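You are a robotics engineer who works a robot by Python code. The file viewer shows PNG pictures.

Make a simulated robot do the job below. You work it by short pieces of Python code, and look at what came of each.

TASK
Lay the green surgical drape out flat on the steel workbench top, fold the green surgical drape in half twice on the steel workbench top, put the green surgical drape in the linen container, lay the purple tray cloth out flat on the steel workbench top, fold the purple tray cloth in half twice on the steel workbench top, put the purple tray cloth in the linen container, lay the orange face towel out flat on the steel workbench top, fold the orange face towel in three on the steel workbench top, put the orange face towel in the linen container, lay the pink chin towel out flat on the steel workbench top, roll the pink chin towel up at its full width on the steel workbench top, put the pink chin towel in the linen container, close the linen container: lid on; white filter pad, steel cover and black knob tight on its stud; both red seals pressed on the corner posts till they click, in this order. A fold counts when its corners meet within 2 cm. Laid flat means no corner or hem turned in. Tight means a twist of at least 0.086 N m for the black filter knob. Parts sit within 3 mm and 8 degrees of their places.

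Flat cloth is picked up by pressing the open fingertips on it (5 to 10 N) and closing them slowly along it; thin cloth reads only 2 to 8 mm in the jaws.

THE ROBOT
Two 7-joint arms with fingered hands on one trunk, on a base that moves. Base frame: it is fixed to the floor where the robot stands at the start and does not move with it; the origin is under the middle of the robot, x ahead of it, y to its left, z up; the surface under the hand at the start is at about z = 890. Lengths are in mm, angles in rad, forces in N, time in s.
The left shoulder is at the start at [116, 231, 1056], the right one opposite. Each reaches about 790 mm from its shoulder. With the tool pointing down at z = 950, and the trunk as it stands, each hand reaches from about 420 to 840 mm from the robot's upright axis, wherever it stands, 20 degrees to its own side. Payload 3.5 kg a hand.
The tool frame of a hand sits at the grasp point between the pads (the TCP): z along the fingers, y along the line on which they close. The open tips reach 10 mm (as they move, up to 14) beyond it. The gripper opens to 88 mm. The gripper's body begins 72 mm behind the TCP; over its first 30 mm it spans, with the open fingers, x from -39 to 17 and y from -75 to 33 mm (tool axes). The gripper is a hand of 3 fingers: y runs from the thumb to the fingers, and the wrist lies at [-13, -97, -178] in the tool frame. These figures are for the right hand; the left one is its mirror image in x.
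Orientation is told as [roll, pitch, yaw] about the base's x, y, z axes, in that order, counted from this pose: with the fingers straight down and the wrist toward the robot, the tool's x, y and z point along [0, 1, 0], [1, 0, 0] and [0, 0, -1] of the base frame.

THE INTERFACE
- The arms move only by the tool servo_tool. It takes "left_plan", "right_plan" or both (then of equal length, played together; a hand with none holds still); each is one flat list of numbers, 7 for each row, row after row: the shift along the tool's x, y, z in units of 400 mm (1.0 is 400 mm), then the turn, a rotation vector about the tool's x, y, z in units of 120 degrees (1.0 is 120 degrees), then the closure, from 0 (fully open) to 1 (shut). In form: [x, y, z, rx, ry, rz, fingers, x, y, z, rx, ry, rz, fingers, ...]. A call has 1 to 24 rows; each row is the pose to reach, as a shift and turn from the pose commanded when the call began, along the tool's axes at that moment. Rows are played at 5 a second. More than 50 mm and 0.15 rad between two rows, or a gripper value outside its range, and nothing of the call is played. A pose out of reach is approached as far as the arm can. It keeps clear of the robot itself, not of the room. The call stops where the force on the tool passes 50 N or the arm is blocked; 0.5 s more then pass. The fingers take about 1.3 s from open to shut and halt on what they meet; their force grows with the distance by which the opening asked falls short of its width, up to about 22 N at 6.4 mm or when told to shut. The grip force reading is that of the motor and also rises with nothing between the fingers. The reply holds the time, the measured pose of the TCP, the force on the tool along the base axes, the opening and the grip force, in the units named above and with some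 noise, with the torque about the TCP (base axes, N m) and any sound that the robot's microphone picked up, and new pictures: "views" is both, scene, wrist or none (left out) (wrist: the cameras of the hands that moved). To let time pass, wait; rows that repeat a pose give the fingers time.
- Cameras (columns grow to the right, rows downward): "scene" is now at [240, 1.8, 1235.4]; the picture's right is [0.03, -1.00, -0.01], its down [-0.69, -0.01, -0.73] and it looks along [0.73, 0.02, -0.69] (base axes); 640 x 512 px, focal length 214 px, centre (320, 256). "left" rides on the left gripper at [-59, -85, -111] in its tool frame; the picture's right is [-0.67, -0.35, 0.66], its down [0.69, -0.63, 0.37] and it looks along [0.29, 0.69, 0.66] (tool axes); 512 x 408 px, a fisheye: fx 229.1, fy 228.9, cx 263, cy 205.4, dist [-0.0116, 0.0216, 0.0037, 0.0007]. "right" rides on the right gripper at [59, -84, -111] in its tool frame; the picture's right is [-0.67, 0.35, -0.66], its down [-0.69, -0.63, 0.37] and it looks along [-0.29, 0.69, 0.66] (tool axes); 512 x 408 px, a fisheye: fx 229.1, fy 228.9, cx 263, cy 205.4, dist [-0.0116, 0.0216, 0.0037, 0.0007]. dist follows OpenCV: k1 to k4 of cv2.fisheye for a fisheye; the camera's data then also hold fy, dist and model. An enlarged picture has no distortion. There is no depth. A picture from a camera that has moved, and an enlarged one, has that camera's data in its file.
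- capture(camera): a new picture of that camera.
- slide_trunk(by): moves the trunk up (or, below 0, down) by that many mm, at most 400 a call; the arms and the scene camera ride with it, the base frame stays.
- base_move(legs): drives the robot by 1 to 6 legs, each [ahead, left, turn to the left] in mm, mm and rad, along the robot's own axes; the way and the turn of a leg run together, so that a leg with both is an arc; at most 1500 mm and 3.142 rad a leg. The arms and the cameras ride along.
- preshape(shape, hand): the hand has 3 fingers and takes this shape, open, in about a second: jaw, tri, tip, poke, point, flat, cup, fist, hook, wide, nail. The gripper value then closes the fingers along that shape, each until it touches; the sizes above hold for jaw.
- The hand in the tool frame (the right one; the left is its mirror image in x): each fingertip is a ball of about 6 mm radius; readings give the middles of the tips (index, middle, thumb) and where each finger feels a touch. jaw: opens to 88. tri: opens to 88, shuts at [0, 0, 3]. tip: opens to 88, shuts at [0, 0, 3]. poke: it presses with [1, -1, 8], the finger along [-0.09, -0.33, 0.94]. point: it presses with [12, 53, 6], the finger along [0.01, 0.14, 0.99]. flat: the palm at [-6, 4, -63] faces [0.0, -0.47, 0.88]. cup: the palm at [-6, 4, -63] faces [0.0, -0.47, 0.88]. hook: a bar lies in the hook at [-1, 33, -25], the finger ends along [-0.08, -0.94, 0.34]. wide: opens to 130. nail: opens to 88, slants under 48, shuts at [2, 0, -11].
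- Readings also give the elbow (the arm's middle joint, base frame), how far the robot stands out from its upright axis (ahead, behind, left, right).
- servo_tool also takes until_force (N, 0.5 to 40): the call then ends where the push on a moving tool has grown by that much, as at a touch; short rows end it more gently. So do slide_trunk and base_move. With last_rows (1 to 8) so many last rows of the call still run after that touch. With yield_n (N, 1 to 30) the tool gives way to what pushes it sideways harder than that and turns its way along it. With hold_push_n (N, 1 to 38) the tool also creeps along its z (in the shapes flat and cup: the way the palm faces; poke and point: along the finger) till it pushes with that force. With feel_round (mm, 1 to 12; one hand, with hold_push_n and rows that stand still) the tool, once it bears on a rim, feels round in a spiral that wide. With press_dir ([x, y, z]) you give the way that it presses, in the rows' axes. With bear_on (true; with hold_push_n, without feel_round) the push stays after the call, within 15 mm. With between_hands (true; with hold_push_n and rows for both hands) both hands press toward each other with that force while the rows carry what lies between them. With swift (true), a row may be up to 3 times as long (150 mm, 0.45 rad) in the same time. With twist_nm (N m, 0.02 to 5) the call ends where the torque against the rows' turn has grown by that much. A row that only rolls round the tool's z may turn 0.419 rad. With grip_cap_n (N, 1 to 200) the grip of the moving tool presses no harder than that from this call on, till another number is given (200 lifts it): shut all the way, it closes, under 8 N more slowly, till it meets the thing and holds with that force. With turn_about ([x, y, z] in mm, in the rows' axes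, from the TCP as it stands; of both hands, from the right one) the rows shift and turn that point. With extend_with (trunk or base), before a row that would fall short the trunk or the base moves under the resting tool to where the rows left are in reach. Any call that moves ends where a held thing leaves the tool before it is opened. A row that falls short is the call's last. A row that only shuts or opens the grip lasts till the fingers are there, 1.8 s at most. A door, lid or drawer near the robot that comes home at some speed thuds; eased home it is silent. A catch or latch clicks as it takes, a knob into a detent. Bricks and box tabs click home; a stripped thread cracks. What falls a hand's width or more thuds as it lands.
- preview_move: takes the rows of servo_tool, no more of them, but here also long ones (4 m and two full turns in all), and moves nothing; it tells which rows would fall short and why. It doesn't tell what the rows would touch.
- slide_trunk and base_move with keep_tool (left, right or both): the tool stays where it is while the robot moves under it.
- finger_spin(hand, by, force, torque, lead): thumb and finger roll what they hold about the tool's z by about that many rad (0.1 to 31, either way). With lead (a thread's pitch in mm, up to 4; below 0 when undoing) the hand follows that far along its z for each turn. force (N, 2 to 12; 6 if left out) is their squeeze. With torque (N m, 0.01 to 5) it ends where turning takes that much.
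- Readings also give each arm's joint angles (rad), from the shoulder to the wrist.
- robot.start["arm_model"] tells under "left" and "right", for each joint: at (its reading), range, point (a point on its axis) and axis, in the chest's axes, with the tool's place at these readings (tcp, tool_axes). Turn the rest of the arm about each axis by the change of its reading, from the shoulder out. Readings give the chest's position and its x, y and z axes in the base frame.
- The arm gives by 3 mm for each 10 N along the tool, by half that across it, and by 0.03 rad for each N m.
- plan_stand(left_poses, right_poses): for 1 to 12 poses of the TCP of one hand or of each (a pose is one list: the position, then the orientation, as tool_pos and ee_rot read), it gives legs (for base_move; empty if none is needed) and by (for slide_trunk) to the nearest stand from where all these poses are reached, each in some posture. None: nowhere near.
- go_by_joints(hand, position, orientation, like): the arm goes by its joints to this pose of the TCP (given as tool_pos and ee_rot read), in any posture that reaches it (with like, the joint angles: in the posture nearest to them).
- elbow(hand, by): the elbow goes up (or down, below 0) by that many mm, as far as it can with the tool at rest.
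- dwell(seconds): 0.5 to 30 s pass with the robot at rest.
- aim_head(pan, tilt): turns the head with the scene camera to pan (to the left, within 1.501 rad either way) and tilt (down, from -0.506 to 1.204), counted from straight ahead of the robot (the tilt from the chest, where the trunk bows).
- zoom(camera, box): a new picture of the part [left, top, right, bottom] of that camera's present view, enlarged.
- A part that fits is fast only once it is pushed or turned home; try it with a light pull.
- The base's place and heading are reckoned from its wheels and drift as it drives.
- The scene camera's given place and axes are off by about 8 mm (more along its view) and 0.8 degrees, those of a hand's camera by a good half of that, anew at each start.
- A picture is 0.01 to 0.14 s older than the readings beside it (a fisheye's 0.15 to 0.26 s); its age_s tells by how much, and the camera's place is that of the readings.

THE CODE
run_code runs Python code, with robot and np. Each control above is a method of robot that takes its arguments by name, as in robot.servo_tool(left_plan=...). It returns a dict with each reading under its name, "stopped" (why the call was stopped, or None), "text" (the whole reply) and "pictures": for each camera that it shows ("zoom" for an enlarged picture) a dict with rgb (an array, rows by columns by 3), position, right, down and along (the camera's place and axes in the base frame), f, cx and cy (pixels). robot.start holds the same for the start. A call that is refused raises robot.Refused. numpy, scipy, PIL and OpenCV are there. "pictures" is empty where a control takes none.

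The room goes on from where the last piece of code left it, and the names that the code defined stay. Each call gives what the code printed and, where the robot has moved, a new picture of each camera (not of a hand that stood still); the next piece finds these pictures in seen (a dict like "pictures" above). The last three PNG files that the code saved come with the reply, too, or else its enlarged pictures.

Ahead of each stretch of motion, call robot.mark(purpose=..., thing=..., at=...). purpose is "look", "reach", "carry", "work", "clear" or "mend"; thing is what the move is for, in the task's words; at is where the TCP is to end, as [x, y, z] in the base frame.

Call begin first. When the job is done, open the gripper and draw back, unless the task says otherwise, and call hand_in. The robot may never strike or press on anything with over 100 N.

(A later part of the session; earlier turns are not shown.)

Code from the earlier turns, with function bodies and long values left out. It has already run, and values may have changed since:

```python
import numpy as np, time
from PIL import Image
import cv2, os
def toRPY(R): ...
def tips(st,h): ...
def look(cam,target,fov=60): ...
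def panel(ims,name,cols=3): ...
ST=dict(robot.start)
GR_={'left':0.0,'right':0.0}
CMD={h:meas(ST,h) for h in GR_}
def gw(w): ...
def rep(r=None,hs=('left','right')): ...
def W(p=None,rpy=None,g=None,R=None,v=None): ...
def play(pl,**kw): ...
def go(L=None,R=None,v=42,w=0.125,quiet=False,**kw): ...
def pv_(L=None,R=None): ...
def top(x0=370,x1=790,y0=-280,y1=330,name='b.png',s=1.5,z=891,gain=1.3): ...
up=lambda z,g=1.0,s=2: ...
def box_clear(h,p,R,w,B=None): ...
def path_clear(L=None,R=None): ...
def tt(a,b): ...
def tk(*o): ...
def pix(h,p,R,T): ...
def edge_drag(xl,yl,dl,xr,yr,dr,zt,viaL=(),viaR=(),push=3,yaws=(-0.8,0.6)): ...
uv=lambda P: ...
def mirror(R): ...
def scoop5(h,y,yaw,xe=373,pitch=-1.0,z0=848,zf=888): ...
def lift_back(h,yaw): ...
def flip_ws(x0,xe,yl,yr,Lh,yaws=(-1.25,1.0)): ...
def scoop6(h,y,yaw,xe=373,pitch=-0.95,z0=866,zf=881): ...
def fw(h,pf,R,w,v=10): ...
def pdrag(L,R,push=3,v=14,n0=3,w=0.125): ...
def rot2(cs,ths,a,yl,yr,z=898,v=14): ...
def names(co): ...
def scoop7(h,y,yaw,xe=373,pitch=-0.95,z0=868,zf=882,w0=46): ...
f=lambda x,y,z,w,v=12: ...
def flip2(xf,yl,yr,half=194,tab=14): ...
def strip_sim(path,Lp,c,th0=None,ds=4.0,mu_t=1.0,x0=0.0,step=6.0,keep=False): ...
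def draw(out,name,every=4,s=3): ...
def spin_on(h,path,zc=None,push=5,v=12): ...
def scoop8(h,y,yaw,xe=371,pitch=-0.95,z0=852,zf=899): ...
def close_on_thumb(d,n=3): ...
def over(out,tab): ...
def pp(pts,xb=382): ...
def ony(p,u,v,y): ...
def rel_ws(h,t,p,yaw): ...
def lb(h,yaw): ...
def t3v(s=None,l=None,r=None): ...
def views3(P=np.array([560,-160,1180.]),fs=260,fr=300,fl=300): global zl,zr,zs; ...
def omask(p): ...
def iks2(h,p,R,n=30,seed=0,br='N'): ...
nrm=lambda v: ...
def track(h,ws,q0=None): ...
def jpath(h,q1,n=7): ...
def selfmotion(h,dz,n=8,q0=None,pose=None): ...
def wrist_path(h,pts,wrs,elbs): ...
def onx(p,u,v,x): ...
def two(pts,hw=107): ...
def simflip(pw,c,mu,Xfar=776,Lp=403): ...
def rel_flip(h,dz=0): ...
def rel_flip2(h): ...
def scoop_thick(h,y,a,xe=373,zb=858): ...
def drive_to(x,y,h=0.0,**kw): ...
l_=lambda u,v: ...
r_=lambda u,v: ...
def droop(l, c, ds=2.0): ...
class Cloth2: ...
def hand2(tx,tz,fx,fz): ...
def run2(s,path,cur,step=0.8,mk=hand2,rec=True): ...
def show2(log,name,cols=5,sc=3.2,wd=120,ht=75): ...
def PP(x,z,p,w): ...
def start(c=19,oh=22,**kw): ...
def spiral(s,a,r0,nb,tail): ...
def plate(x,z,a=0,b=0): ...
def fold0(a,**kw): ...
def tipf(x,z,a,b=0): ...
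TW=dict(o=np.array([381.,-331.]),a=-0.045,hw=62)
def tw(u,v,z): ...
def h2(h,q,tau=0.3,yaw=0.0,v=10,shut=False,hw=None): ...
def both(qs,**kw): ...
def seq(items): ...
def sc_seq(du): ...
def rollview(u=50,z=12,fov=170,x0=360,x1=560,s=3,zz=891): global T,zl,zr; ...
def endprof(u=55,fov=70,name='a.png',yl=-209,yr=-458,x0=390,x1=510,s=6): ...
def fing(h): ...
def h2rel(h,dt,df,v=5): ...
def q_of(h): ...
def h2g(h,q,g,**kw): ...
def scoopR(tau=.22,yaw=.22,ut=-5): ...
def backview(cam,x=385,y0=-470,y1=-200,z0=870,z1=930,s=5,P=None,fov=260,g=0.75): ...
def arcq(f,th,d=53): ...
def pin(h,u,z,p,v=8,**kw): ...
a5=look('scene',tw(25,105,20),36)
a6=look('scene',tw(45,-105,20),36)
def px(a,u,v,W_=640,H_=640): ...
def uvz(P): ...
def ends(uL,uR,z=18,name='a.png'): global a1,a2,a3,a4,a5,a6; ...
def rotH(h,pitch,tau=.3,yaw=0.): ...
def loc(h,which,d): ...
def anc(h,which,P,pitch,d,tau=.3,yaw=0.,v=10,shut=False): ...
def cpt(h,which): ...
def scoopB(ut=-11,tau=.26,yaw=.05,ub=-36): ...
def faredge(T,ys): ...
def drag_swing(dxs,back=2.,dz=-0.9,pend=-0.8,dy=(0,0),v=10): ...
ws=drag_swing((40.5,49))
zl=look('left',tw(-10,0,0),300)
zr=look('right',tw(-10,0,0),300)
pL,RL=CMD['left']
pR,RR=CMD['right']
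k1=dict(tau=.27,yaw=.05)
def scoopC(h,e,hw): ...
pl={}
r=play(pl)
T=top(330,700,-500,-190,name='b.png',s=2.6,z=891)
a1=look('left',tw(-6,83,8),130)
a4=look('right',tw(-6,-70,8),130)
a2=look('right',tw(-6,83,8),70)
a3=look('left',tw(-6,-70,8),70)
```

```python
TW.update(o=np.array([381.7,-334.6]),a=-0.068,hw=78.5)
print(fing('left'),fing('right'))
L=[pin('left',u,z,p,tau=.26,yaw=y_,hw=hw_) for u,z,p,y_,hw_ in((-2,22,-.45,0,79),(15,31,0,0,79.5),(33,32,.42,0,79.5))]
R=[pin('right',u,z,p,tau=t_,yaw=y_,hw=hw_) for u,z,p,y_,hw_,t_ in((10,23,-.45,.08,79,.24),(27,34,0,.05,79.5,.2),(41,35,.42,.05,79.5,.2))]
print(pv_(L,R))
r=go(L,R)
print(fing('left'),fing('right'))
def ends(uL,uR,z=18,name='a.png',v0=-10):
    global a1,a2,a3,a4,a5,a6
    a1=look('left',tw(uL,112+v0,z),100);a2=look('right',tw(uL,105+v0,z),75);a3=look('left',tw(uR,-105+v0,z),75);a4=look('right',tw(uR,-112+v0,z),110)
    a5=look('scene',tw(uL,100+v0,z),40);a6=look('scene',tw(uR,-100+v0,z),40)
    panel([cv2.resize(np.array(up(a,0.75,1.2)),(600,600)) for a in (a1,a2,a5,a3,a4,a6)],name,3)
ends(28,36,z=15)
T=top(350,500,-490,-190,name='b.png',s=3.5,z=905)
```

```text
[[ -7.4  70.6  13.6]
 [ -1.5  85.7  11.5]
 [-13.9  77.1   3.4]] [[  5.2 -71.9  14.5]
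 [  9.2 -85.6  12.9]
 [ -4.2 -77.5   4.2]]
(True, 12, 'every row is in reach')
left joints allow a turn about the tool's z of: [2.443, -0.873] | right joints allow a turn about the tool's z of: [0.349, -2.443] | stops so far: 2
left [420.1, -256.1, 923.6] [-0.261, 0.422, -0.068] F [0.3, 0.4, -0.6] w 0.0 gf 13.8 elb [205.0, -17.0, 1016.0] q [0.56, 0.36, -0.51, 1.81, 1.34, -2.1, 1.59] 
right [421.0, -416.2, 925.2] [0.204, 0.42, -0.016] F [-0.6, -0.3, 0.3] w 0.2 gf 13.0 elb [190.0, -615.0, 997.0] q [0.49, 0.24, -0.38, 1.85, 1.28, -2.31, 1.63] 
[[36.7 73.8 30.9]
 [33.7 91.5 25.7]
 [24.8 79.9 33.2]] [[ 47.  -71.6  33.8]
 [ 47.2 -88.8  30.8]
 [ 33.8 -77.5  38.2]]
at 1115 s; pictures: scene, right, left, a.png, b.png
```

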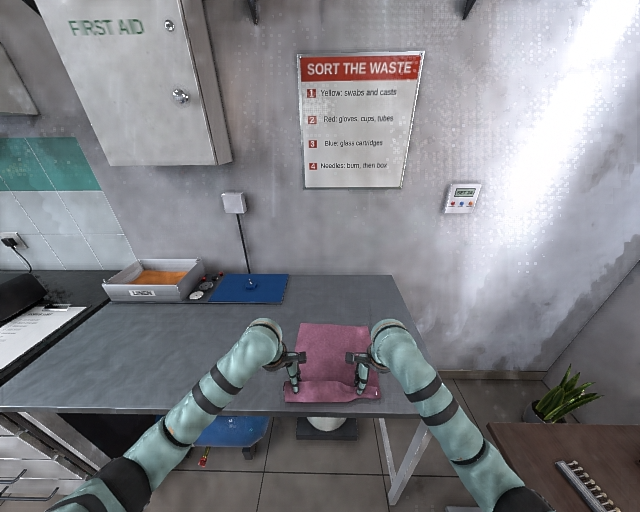

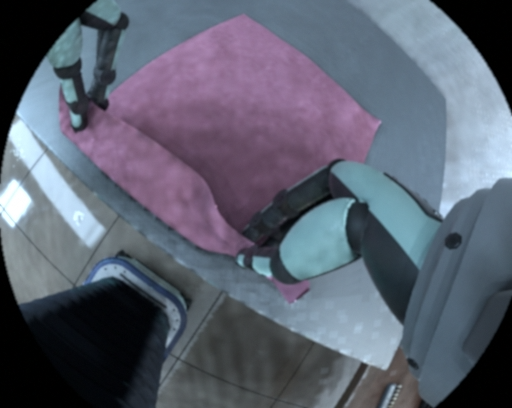

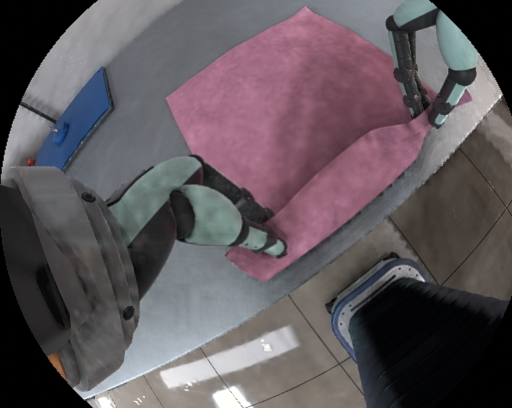

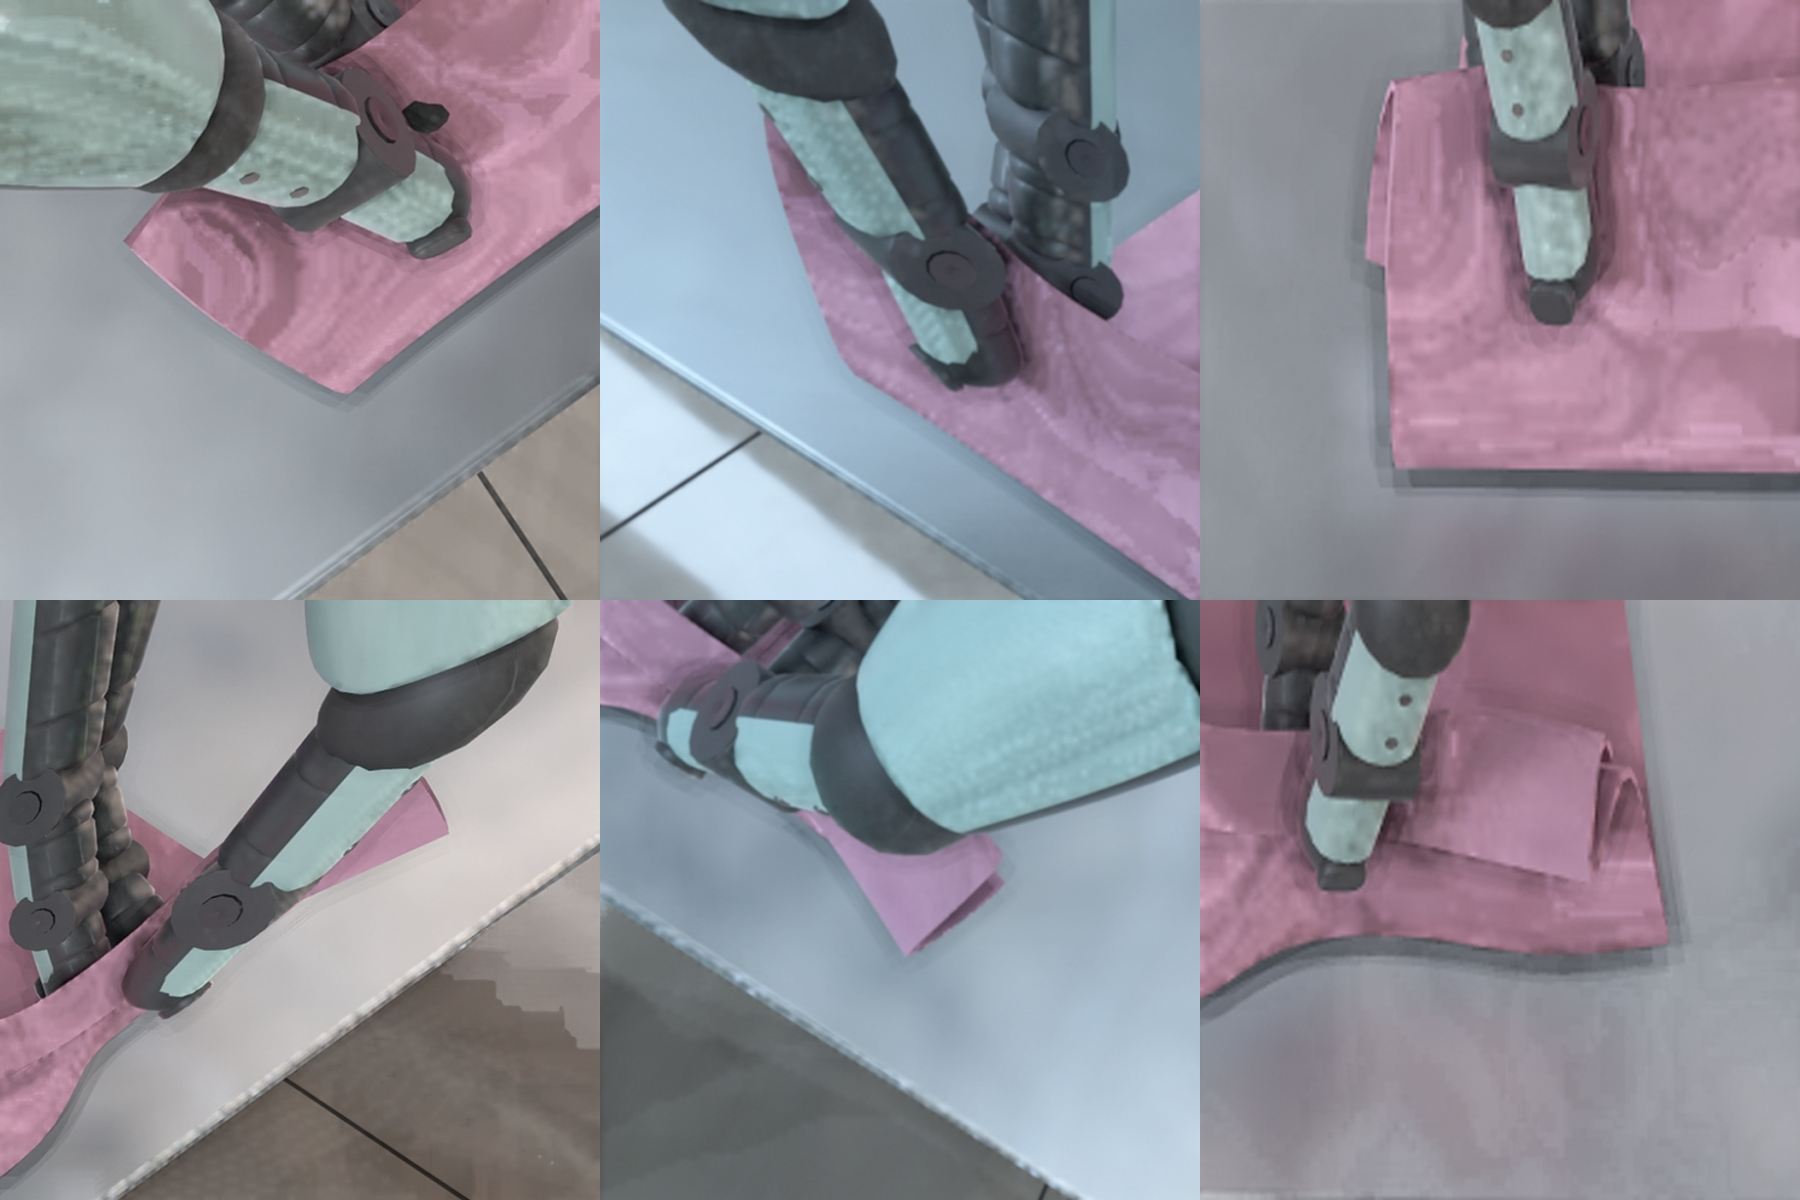

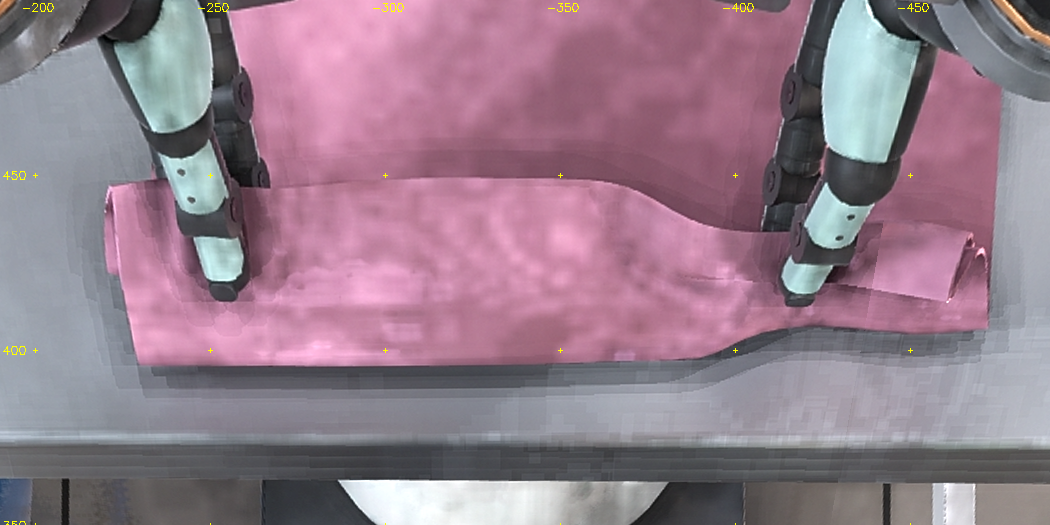

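```python
L=[pin('left',39,24,.63,tau=.26,hw=79.5,v=5)]
R=[pin('right',50,25,.63,tau=.24,yaw=.08,hw=79.5,v=5)]
r=go(L,R)
print(fing('left'),fing('right'))
T=top(350,500,-490,-190,name='c.png',s=3.5,z=908)
L=[h2('left',q,v=v_,tau=.26,hw=hw_) for q,v_,hw_ in (([37,25,56,18],5,79.5),([44,22,72,19],5,80),([48,19,78,20],4,80.5))]
R=[h2('right',q,v=v_,tau=.26,yaw=y_,hw=hw_) for q,v_,y_,hw_ in (([48,26,66,18],5,.06,79.5),([54,24,80,19],5,.03,80),([57,21,86,20],4,0,80.5))]
r=go(L,R)
print(fing('left'),fing('right'))
zl=look('left',tw(40,0,10),250);zr=look('right',tw(40,0,10),250)
panel([up(zl,0.75,1.7),up(zr,0.75,1.7)],'a.png',2)
T=top(370,540,-490,-190,name='b.png',s=3.3,z=900)
```

```text
left joints allow a turn about the tool's z of: [1.92, -1.571] | right joints allow a turn about the tool's z of: [1.571, -2.094] | stops so far: 2
left [429.2, -256.4, 913.8] [-0.259, 0.63, -0.064] F [-0.2, -1.1, -0.6] w 0.0 gf 12.8 elb [234.0, -27.0, 1033.0] q [0.67, 0.34, -0.52, 1.59, 1.55, -2.19, 1.63] 
right [428.9, -416.2, 913.9] [0.249, 0.63, 0.013] F [0.4, 0.9, -0.7] w 0.0 gf 13.4 elb [214.0, -610.0, 1015.0] q [0.59, 0.23, -0.34, 1.61, 1.5, -2.39, 1.66] 
[[45.  74.1 20.4]
 [40.9 91.8 16. ]
 [33.8 80.2 25.2]] [[ 54.5 -75.9  20.4]
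 [ 52.8 -87.2  18.9]
 [ 42.6 -78.4  28.3]]
left joints allow a turn about the tool's z of: [5.061, -0.873] | right joints allow a turn about the tool's z of: [0.698, -5.061] | stops so far: 2
left [450.4, -256.4, 908.8] [-0.257, -0.031, -0.066] F [-0.6, -0.5, -0.2] w 17.0 gf 3.5 elb [158.0, 8.0, 994.0] q [0.4, 0.4, -0.6, 1.95, 0.7, -1.54, 1.31] 
right [449.9, -420.6, 910.4] [0.261, 0.038, -0.063] F [-0.4, 0.0, 0.5] w 17.0 gf 0.1 elb [146.0, -639.0, 978.0] q [0.34, 0.3, -0.47, 1.95, 0.71, -1.72, 1.35] 
[[73.8 77.4 18.8]
 [77.  91.3 16.2]
 [53.1 81.6 19.5]] [[ 88.  -75.8  19.3]
 [ 87.6 -88.9  15.7]
 [ 58.3 -80.3  20.2]]
at 1118 s; pictures: scene, right, left, c.png, a.png, b.png
```

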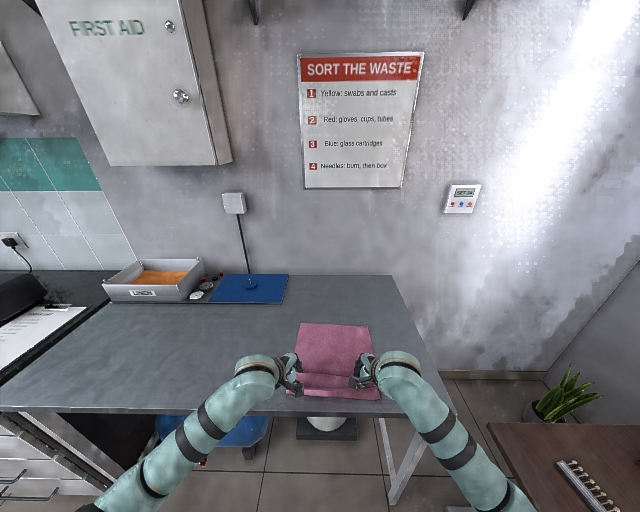

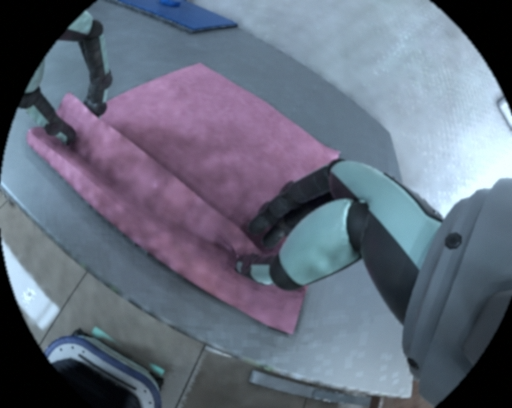

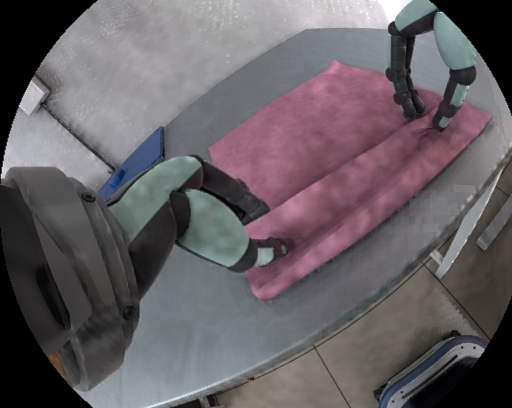

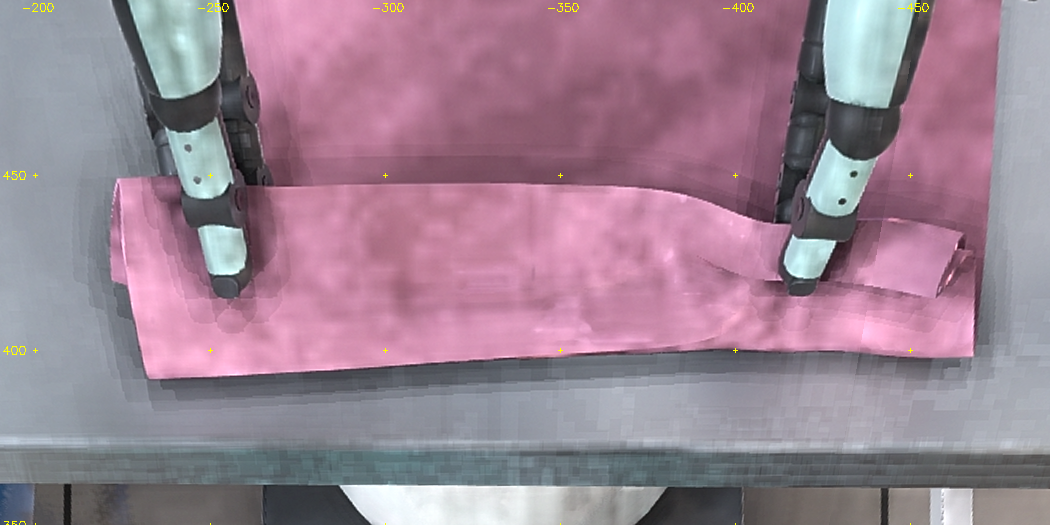

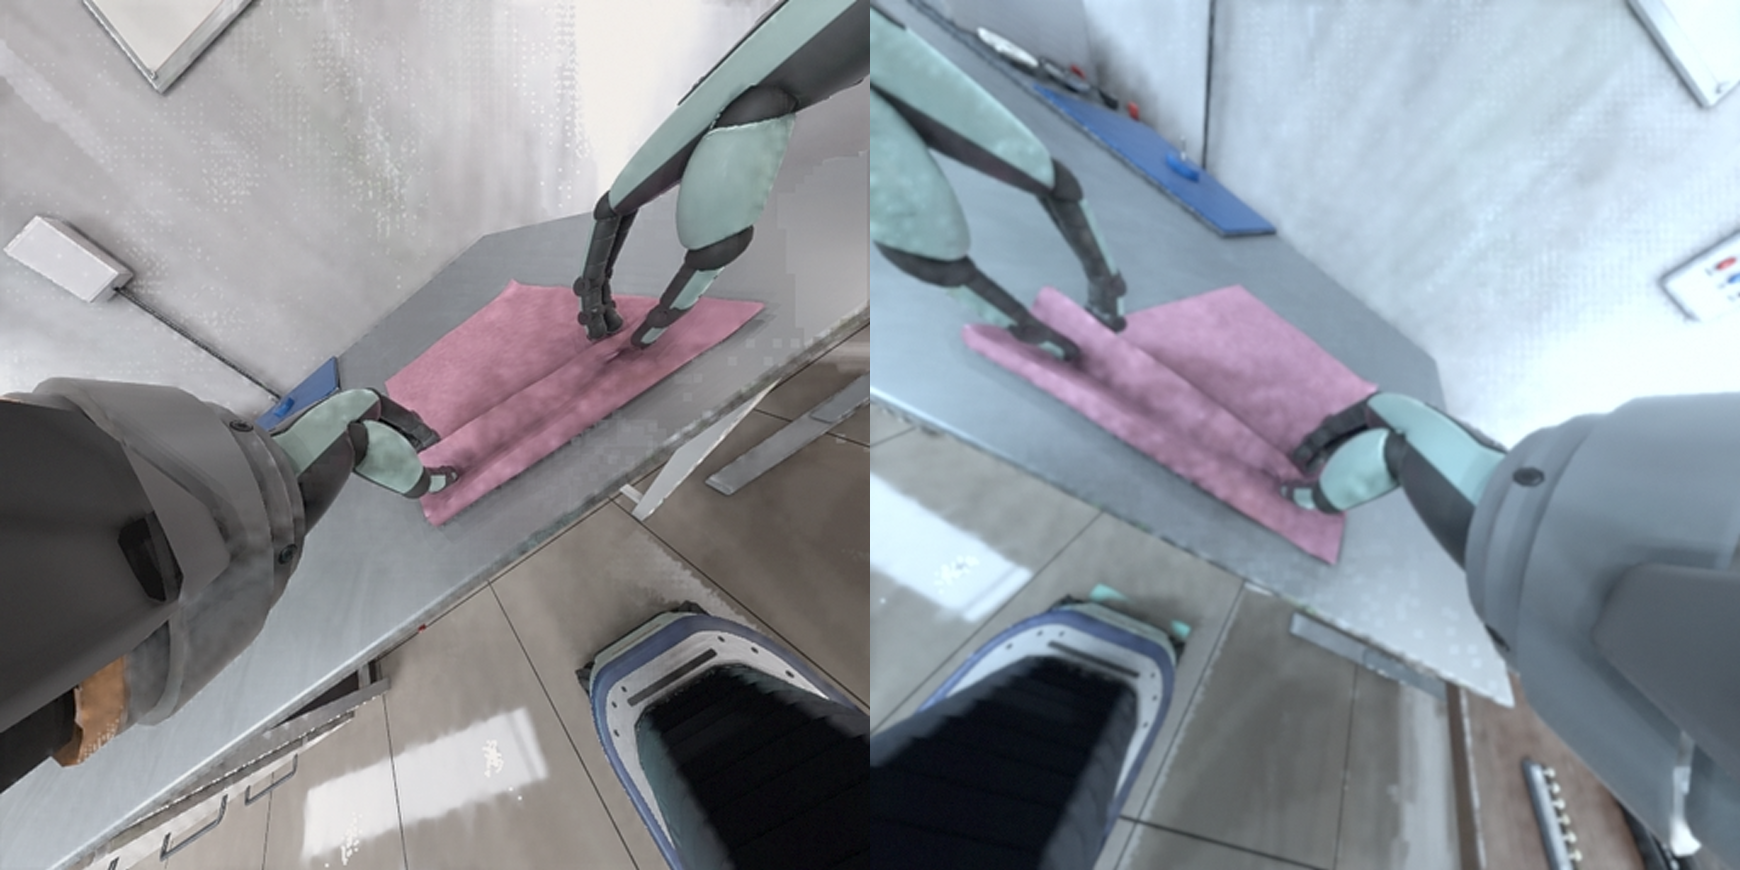

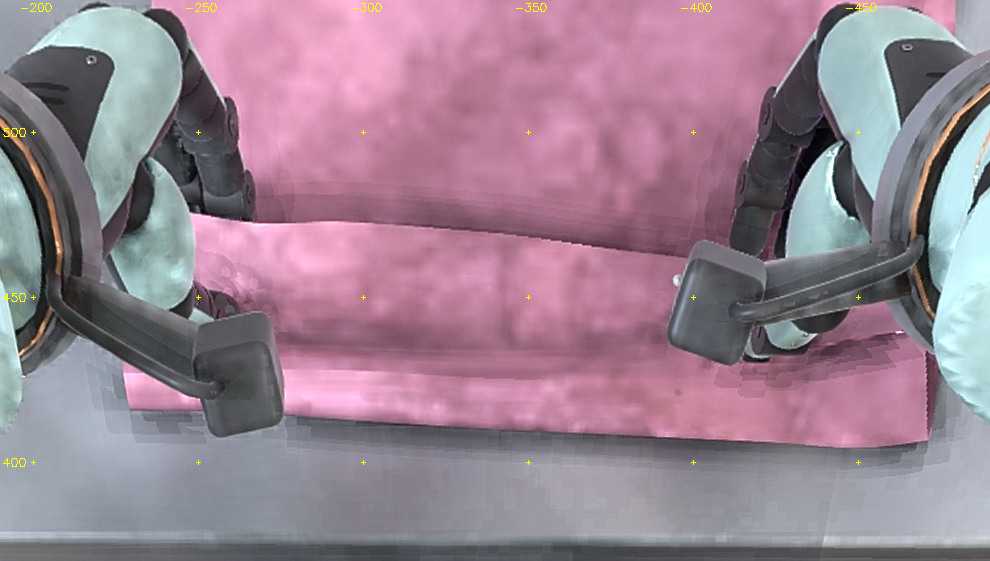

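```python
T=top(380,700,-510,-200,name='b.png',s=2.8,z=891);print(faredge(T,[-260,-290,-350,-420,-450]))
a1=look('left',tw(45,95,12),150);a2=look('right',tw(55,90,14),70);a3=look('left',tw(55,-100,12),70);a4=look('right',tw(45,-110,12),150)
panel([cv2.resize(np.array(up(a,0.75,1.2)),(750,750)) for a in (a1,a2,a3,a4)],'a.png',2)
```

```text
[np.float64(664.6), np.float64(663.2), np.float64(661.4), np.float64(654.3), np.float64(651.1)]
at 1118 s; pictures: b.png, a.png
```

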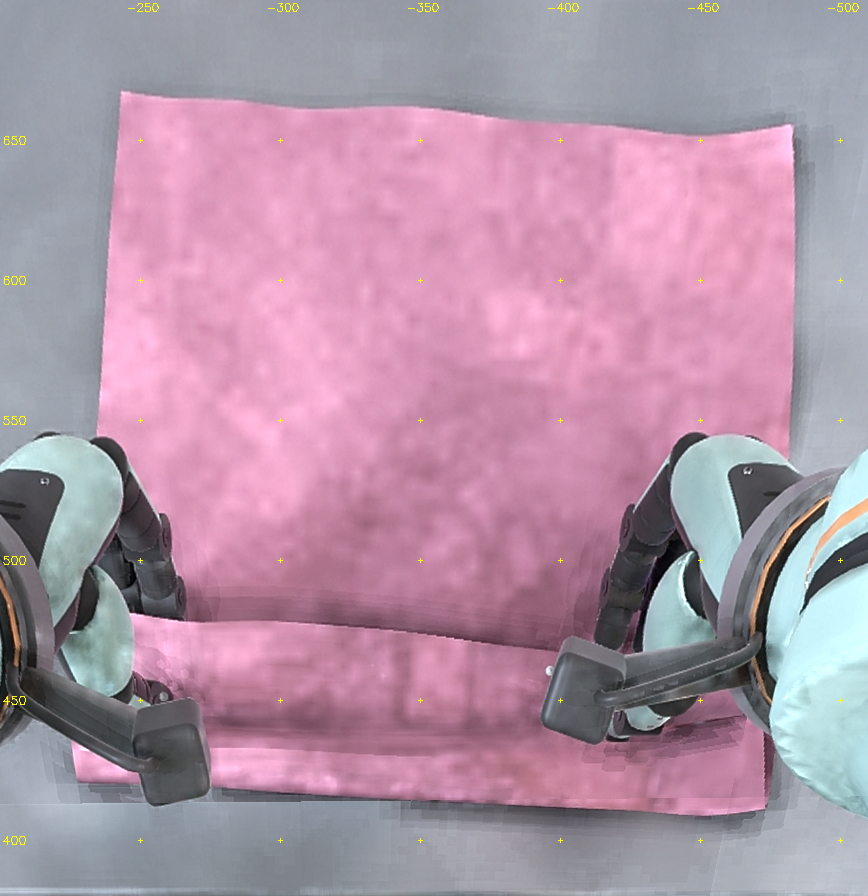

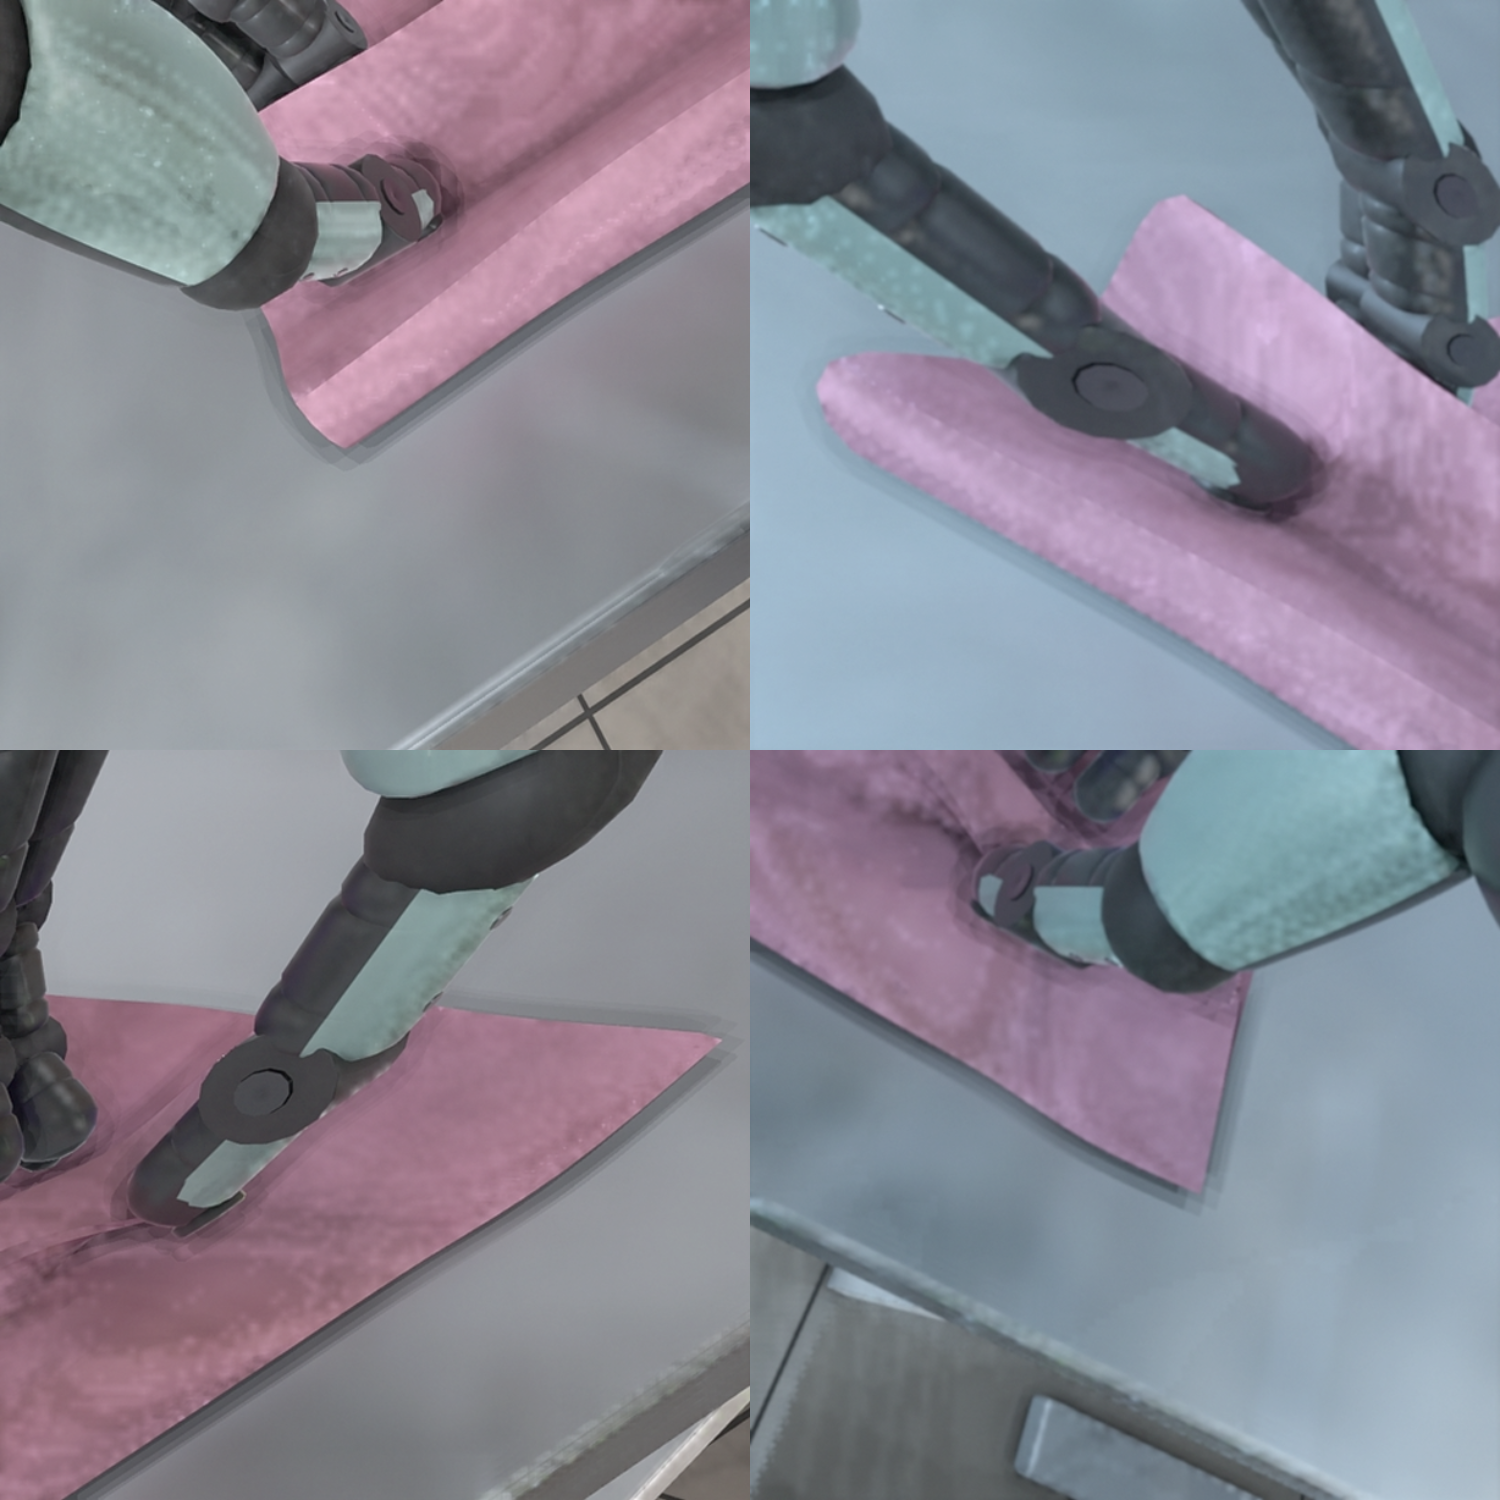

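```python
TW.update(o=np.array([381.,-344.5]),a=-0.068,hw=66)
print(fing('left'),fing('right'))
def fixd(h,q,d,**kw):
    w_=h2(h,q,**kw);w_['g']=gw(d-12.5);return w_
L=[h2('left',[52,14,83,16],v=5,tau=.26,hw=90),fixd('left',[51,13.5,99,16],48,v=7,tau=.26,hw=90),fixd('left',[50,31,97.5,39],48,v=12,tau=.26,hw=84),fixd('left',[21,31,68.5,36],48,v=14,tau=.26,hw=68),fixd('left',[18,15,66,12.8],48,v=6,tau=.26,hw=66)]
R=[h2('right',[57,19,90,19],v=5,tau=.26,hw=70),fixd('right',[54,19,102,21],48,v=7,tau=.26,hw=70),fixd('right',[50,33,97.5,37],48,v=12,tau=.26,hw=69),fixd('right',[22,31,69.5,34],48,v=14,tau=.26,hw=66),fixd('right',[20,16,68,14],48,v=6,tau=.26,hw=66)]
r=go(L,R)
print(fing('left'),fing('right'))
zl=look('left',tw(55,0,10),200);zr=look('right',tw(55,0,10),200)
panel([up(zl,0.75,1.7),up(zr,0.75,1.7)],'a.png',2)
T=top(370,540,-490,-190,name='b.png',s=3.3,z=897)
```

```text
[[ 73.8  87.3  18.8]
 [ 77.1 101.2  16.2]
 [ 53.2  91.5  19.5]] [[ 88.  -65.9  19.3]
 [ 87.6 -79.   15.7]
 [ 58.3 -70.4  20.2]]
left joints allow a turn about the tool's z of: [5.061, -0.698] | right joints allow a turn about the tool's z of: [0.524, -5.236] | stops so far: 2
left [429.4, -279.7, 906.1] [-0.253, 0.048, -0.066] F [0.5, 0.1, 2.1] w 33.0 gf 0.1 elb [155.0, -23.0, 984.0] q [0.39, 0.31, -0.6, 1.95, 0.74, -1.69, 1.36] 
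right [421.6, -413.2, 905.6] [0.268, 0.044, -0.072] F [0.0, -0.3, 2.4] w 34.9 gf 0.2 elb [119.0, -632.0, 974.0] q [0.26, 0.27, -0.49, 2.03, 0.67, -1.74, 1.37] 
[[66.9 61.8 13.5]
 [66.6 75.9 10.7]
 [20.2 66.4 15.4]] [[ 67.4 -60.5  14.1]
 [ 68.  -74.    9.9]
 [ 19.9 -65.3  16.3]]
at 1121 s; pictures: scene, right, left, a.png, b.png
```

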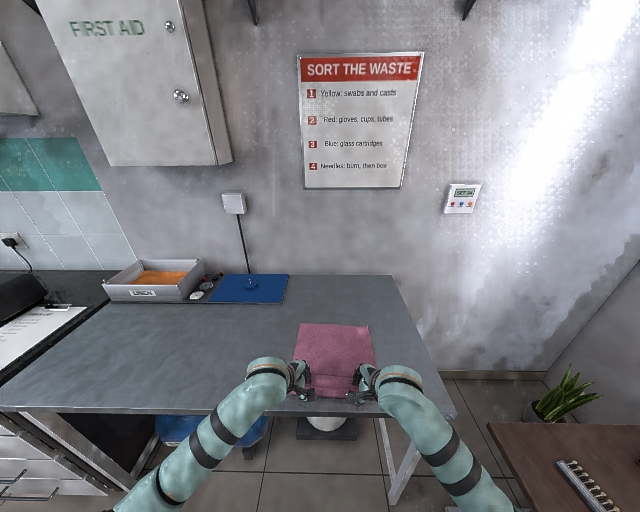

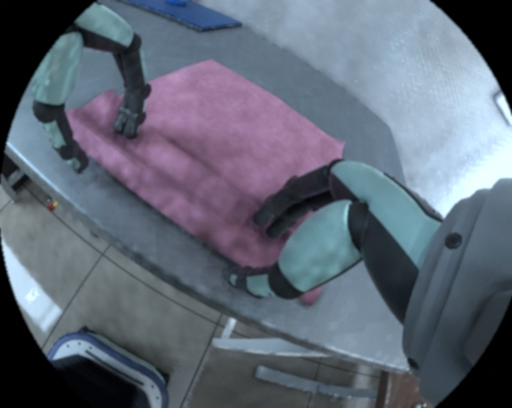

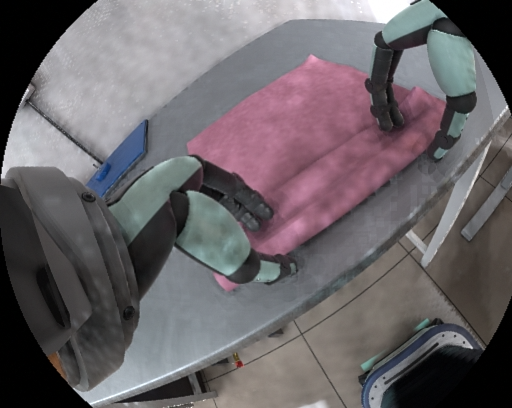

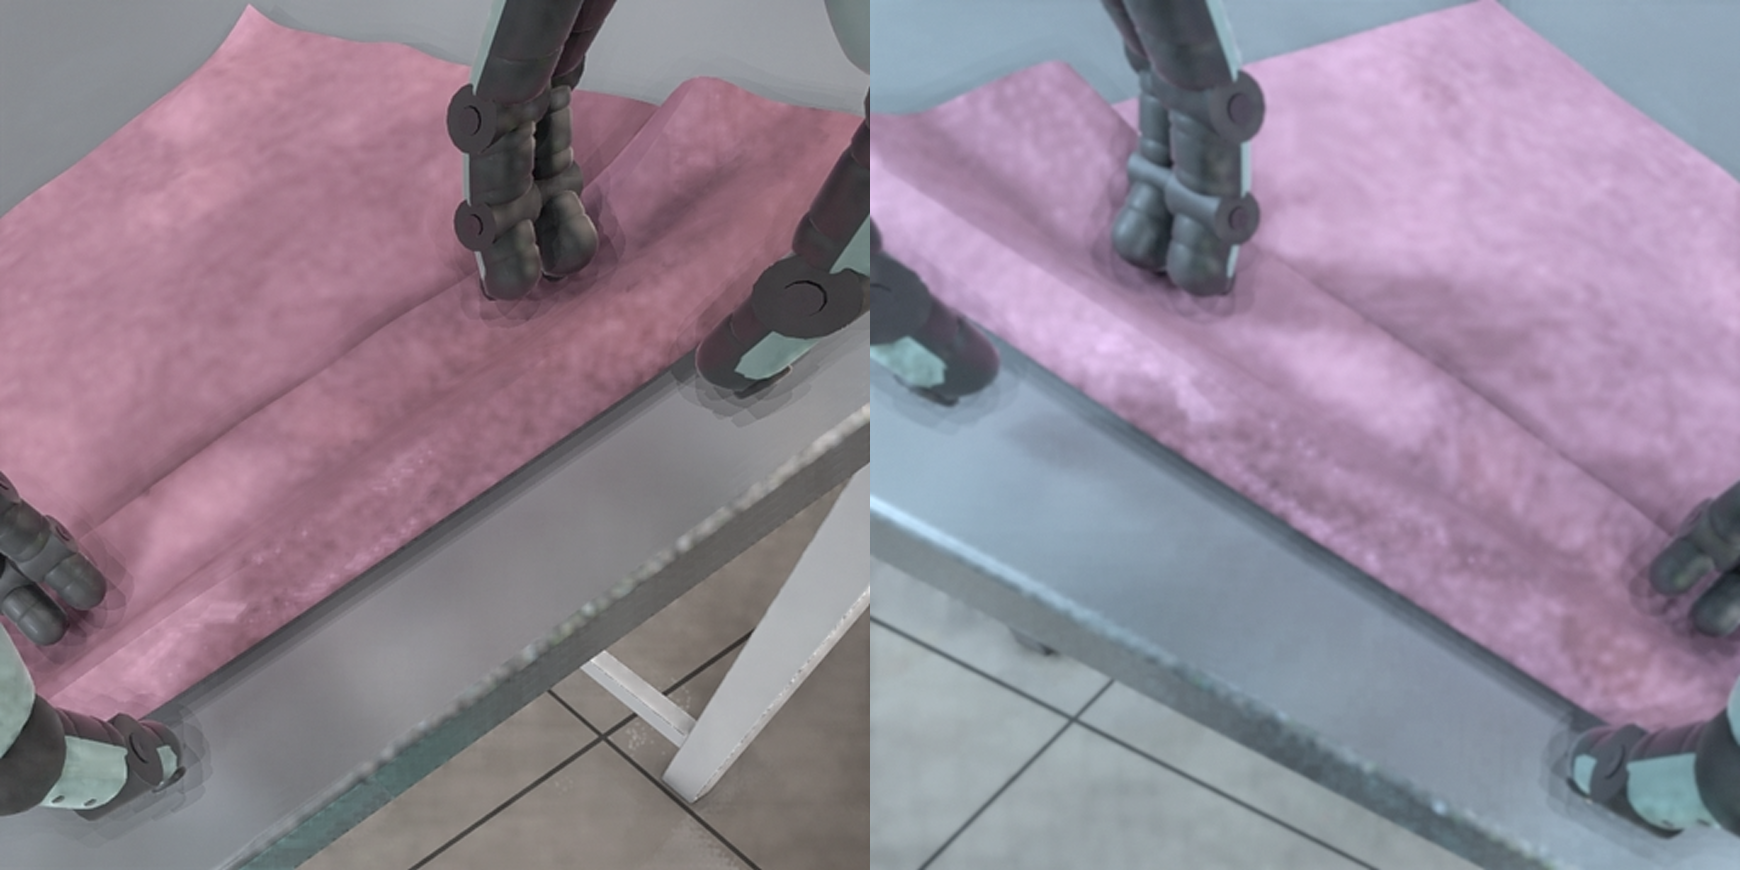

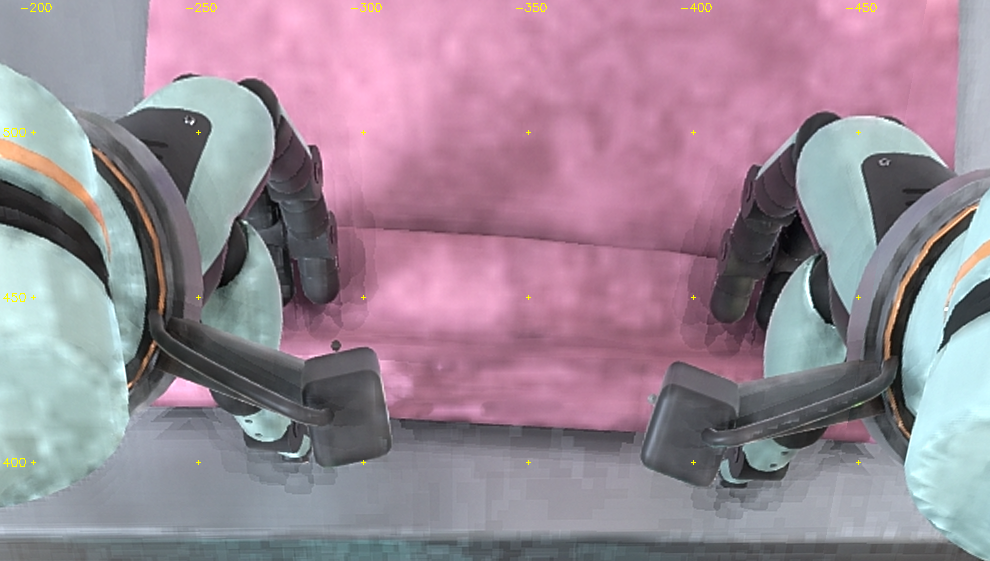

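```python
def drag_swing(dxs,back=2.,dz=-0.9,pend=-0.8,d=None,v=11,dz0=0):
    ws={}
    for h,dx in zip(('left','right'),dxs):
        P=cpt(h,'mid')+[0,0,dz0];d_=d or 88*(1-GR_[h])+12.5;p0=toRPY(CMD[h][1])[1];Q=P+[-dx,0,0]
        ws[h]=[anc(h,'mid',P-[8,0,0],p0,d_,.26,0,6),anc(h,'mid',Q,min(p0,0.0),d_,.26,0,v),anc(h,'mid',Q+[-back/2,0,dz/2],pend/2,d_,.265,.025,12),anc(h,'mid',Q+[-back,0,dz],pend,d_,.27,.05,12)]
    return ws
ws=drag_swing((59,53),d=57,dz0=-0.3,pend=-0.76)
print(pv_(ws['left'],ws['right']))
r=go(ws['left'],ws['right']);print(tips(ST,'left').round(1),tips(ST,'right').round(1))
T=top(330,480,-490,-190,name='b.png',s=3.3,z=895)
i1=backview('right',x=362,y0=-480,y1=-200,z0=855,z1=925,P=[365,-340,890],fov=300);i2=backview('left',x=362,y0=-480,y1=-200,z0=855,z1=925,P=[365,-340,890],fov=300)
Image.fromarray(np.vstack([i1,i2])).save('a.png')
```

```text
(True, 14, 'every row is in reach')
left joints allow a turn about the tool's z of: [2.967, -0.698] | right joints allow a turn about the tool's z of: [0.698, -3.665] | stops so far: 2
left [365.9, -278.5, 882.3] [-0.268, -0.761, -0.117] F [0.9, 0.8, 3.1] w 44.4 gf 0.2 elb [15.0, 29.0, 975.0] q [-0.05, 0.47, -0.89, 1.98, -0.95, -0.71, 1.78] 
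right [364.4, -413.8, 883.3] [0.276, -0.757, -0.023] F [-0.1, -0.1, 1.6] w 44.7 gf 0.2 elb [-12.0, -682.0, 975.0] q [-0.14, 0.46, -0.82, 2.01, -0.99, -0.77, 1.82] 
[[ 387.1 -286.   900.5]
 [ 392.1 -272.5  897.9]
 [ 347.5 -277.   859.7]] [[ 385.8 -408.7  901. ]
 [ 388.  -421.5  898.1]
 [ 344.7 -414.1  861.7]]
at 1125 s; pictures: scene, right, left, b.png, a.png
```

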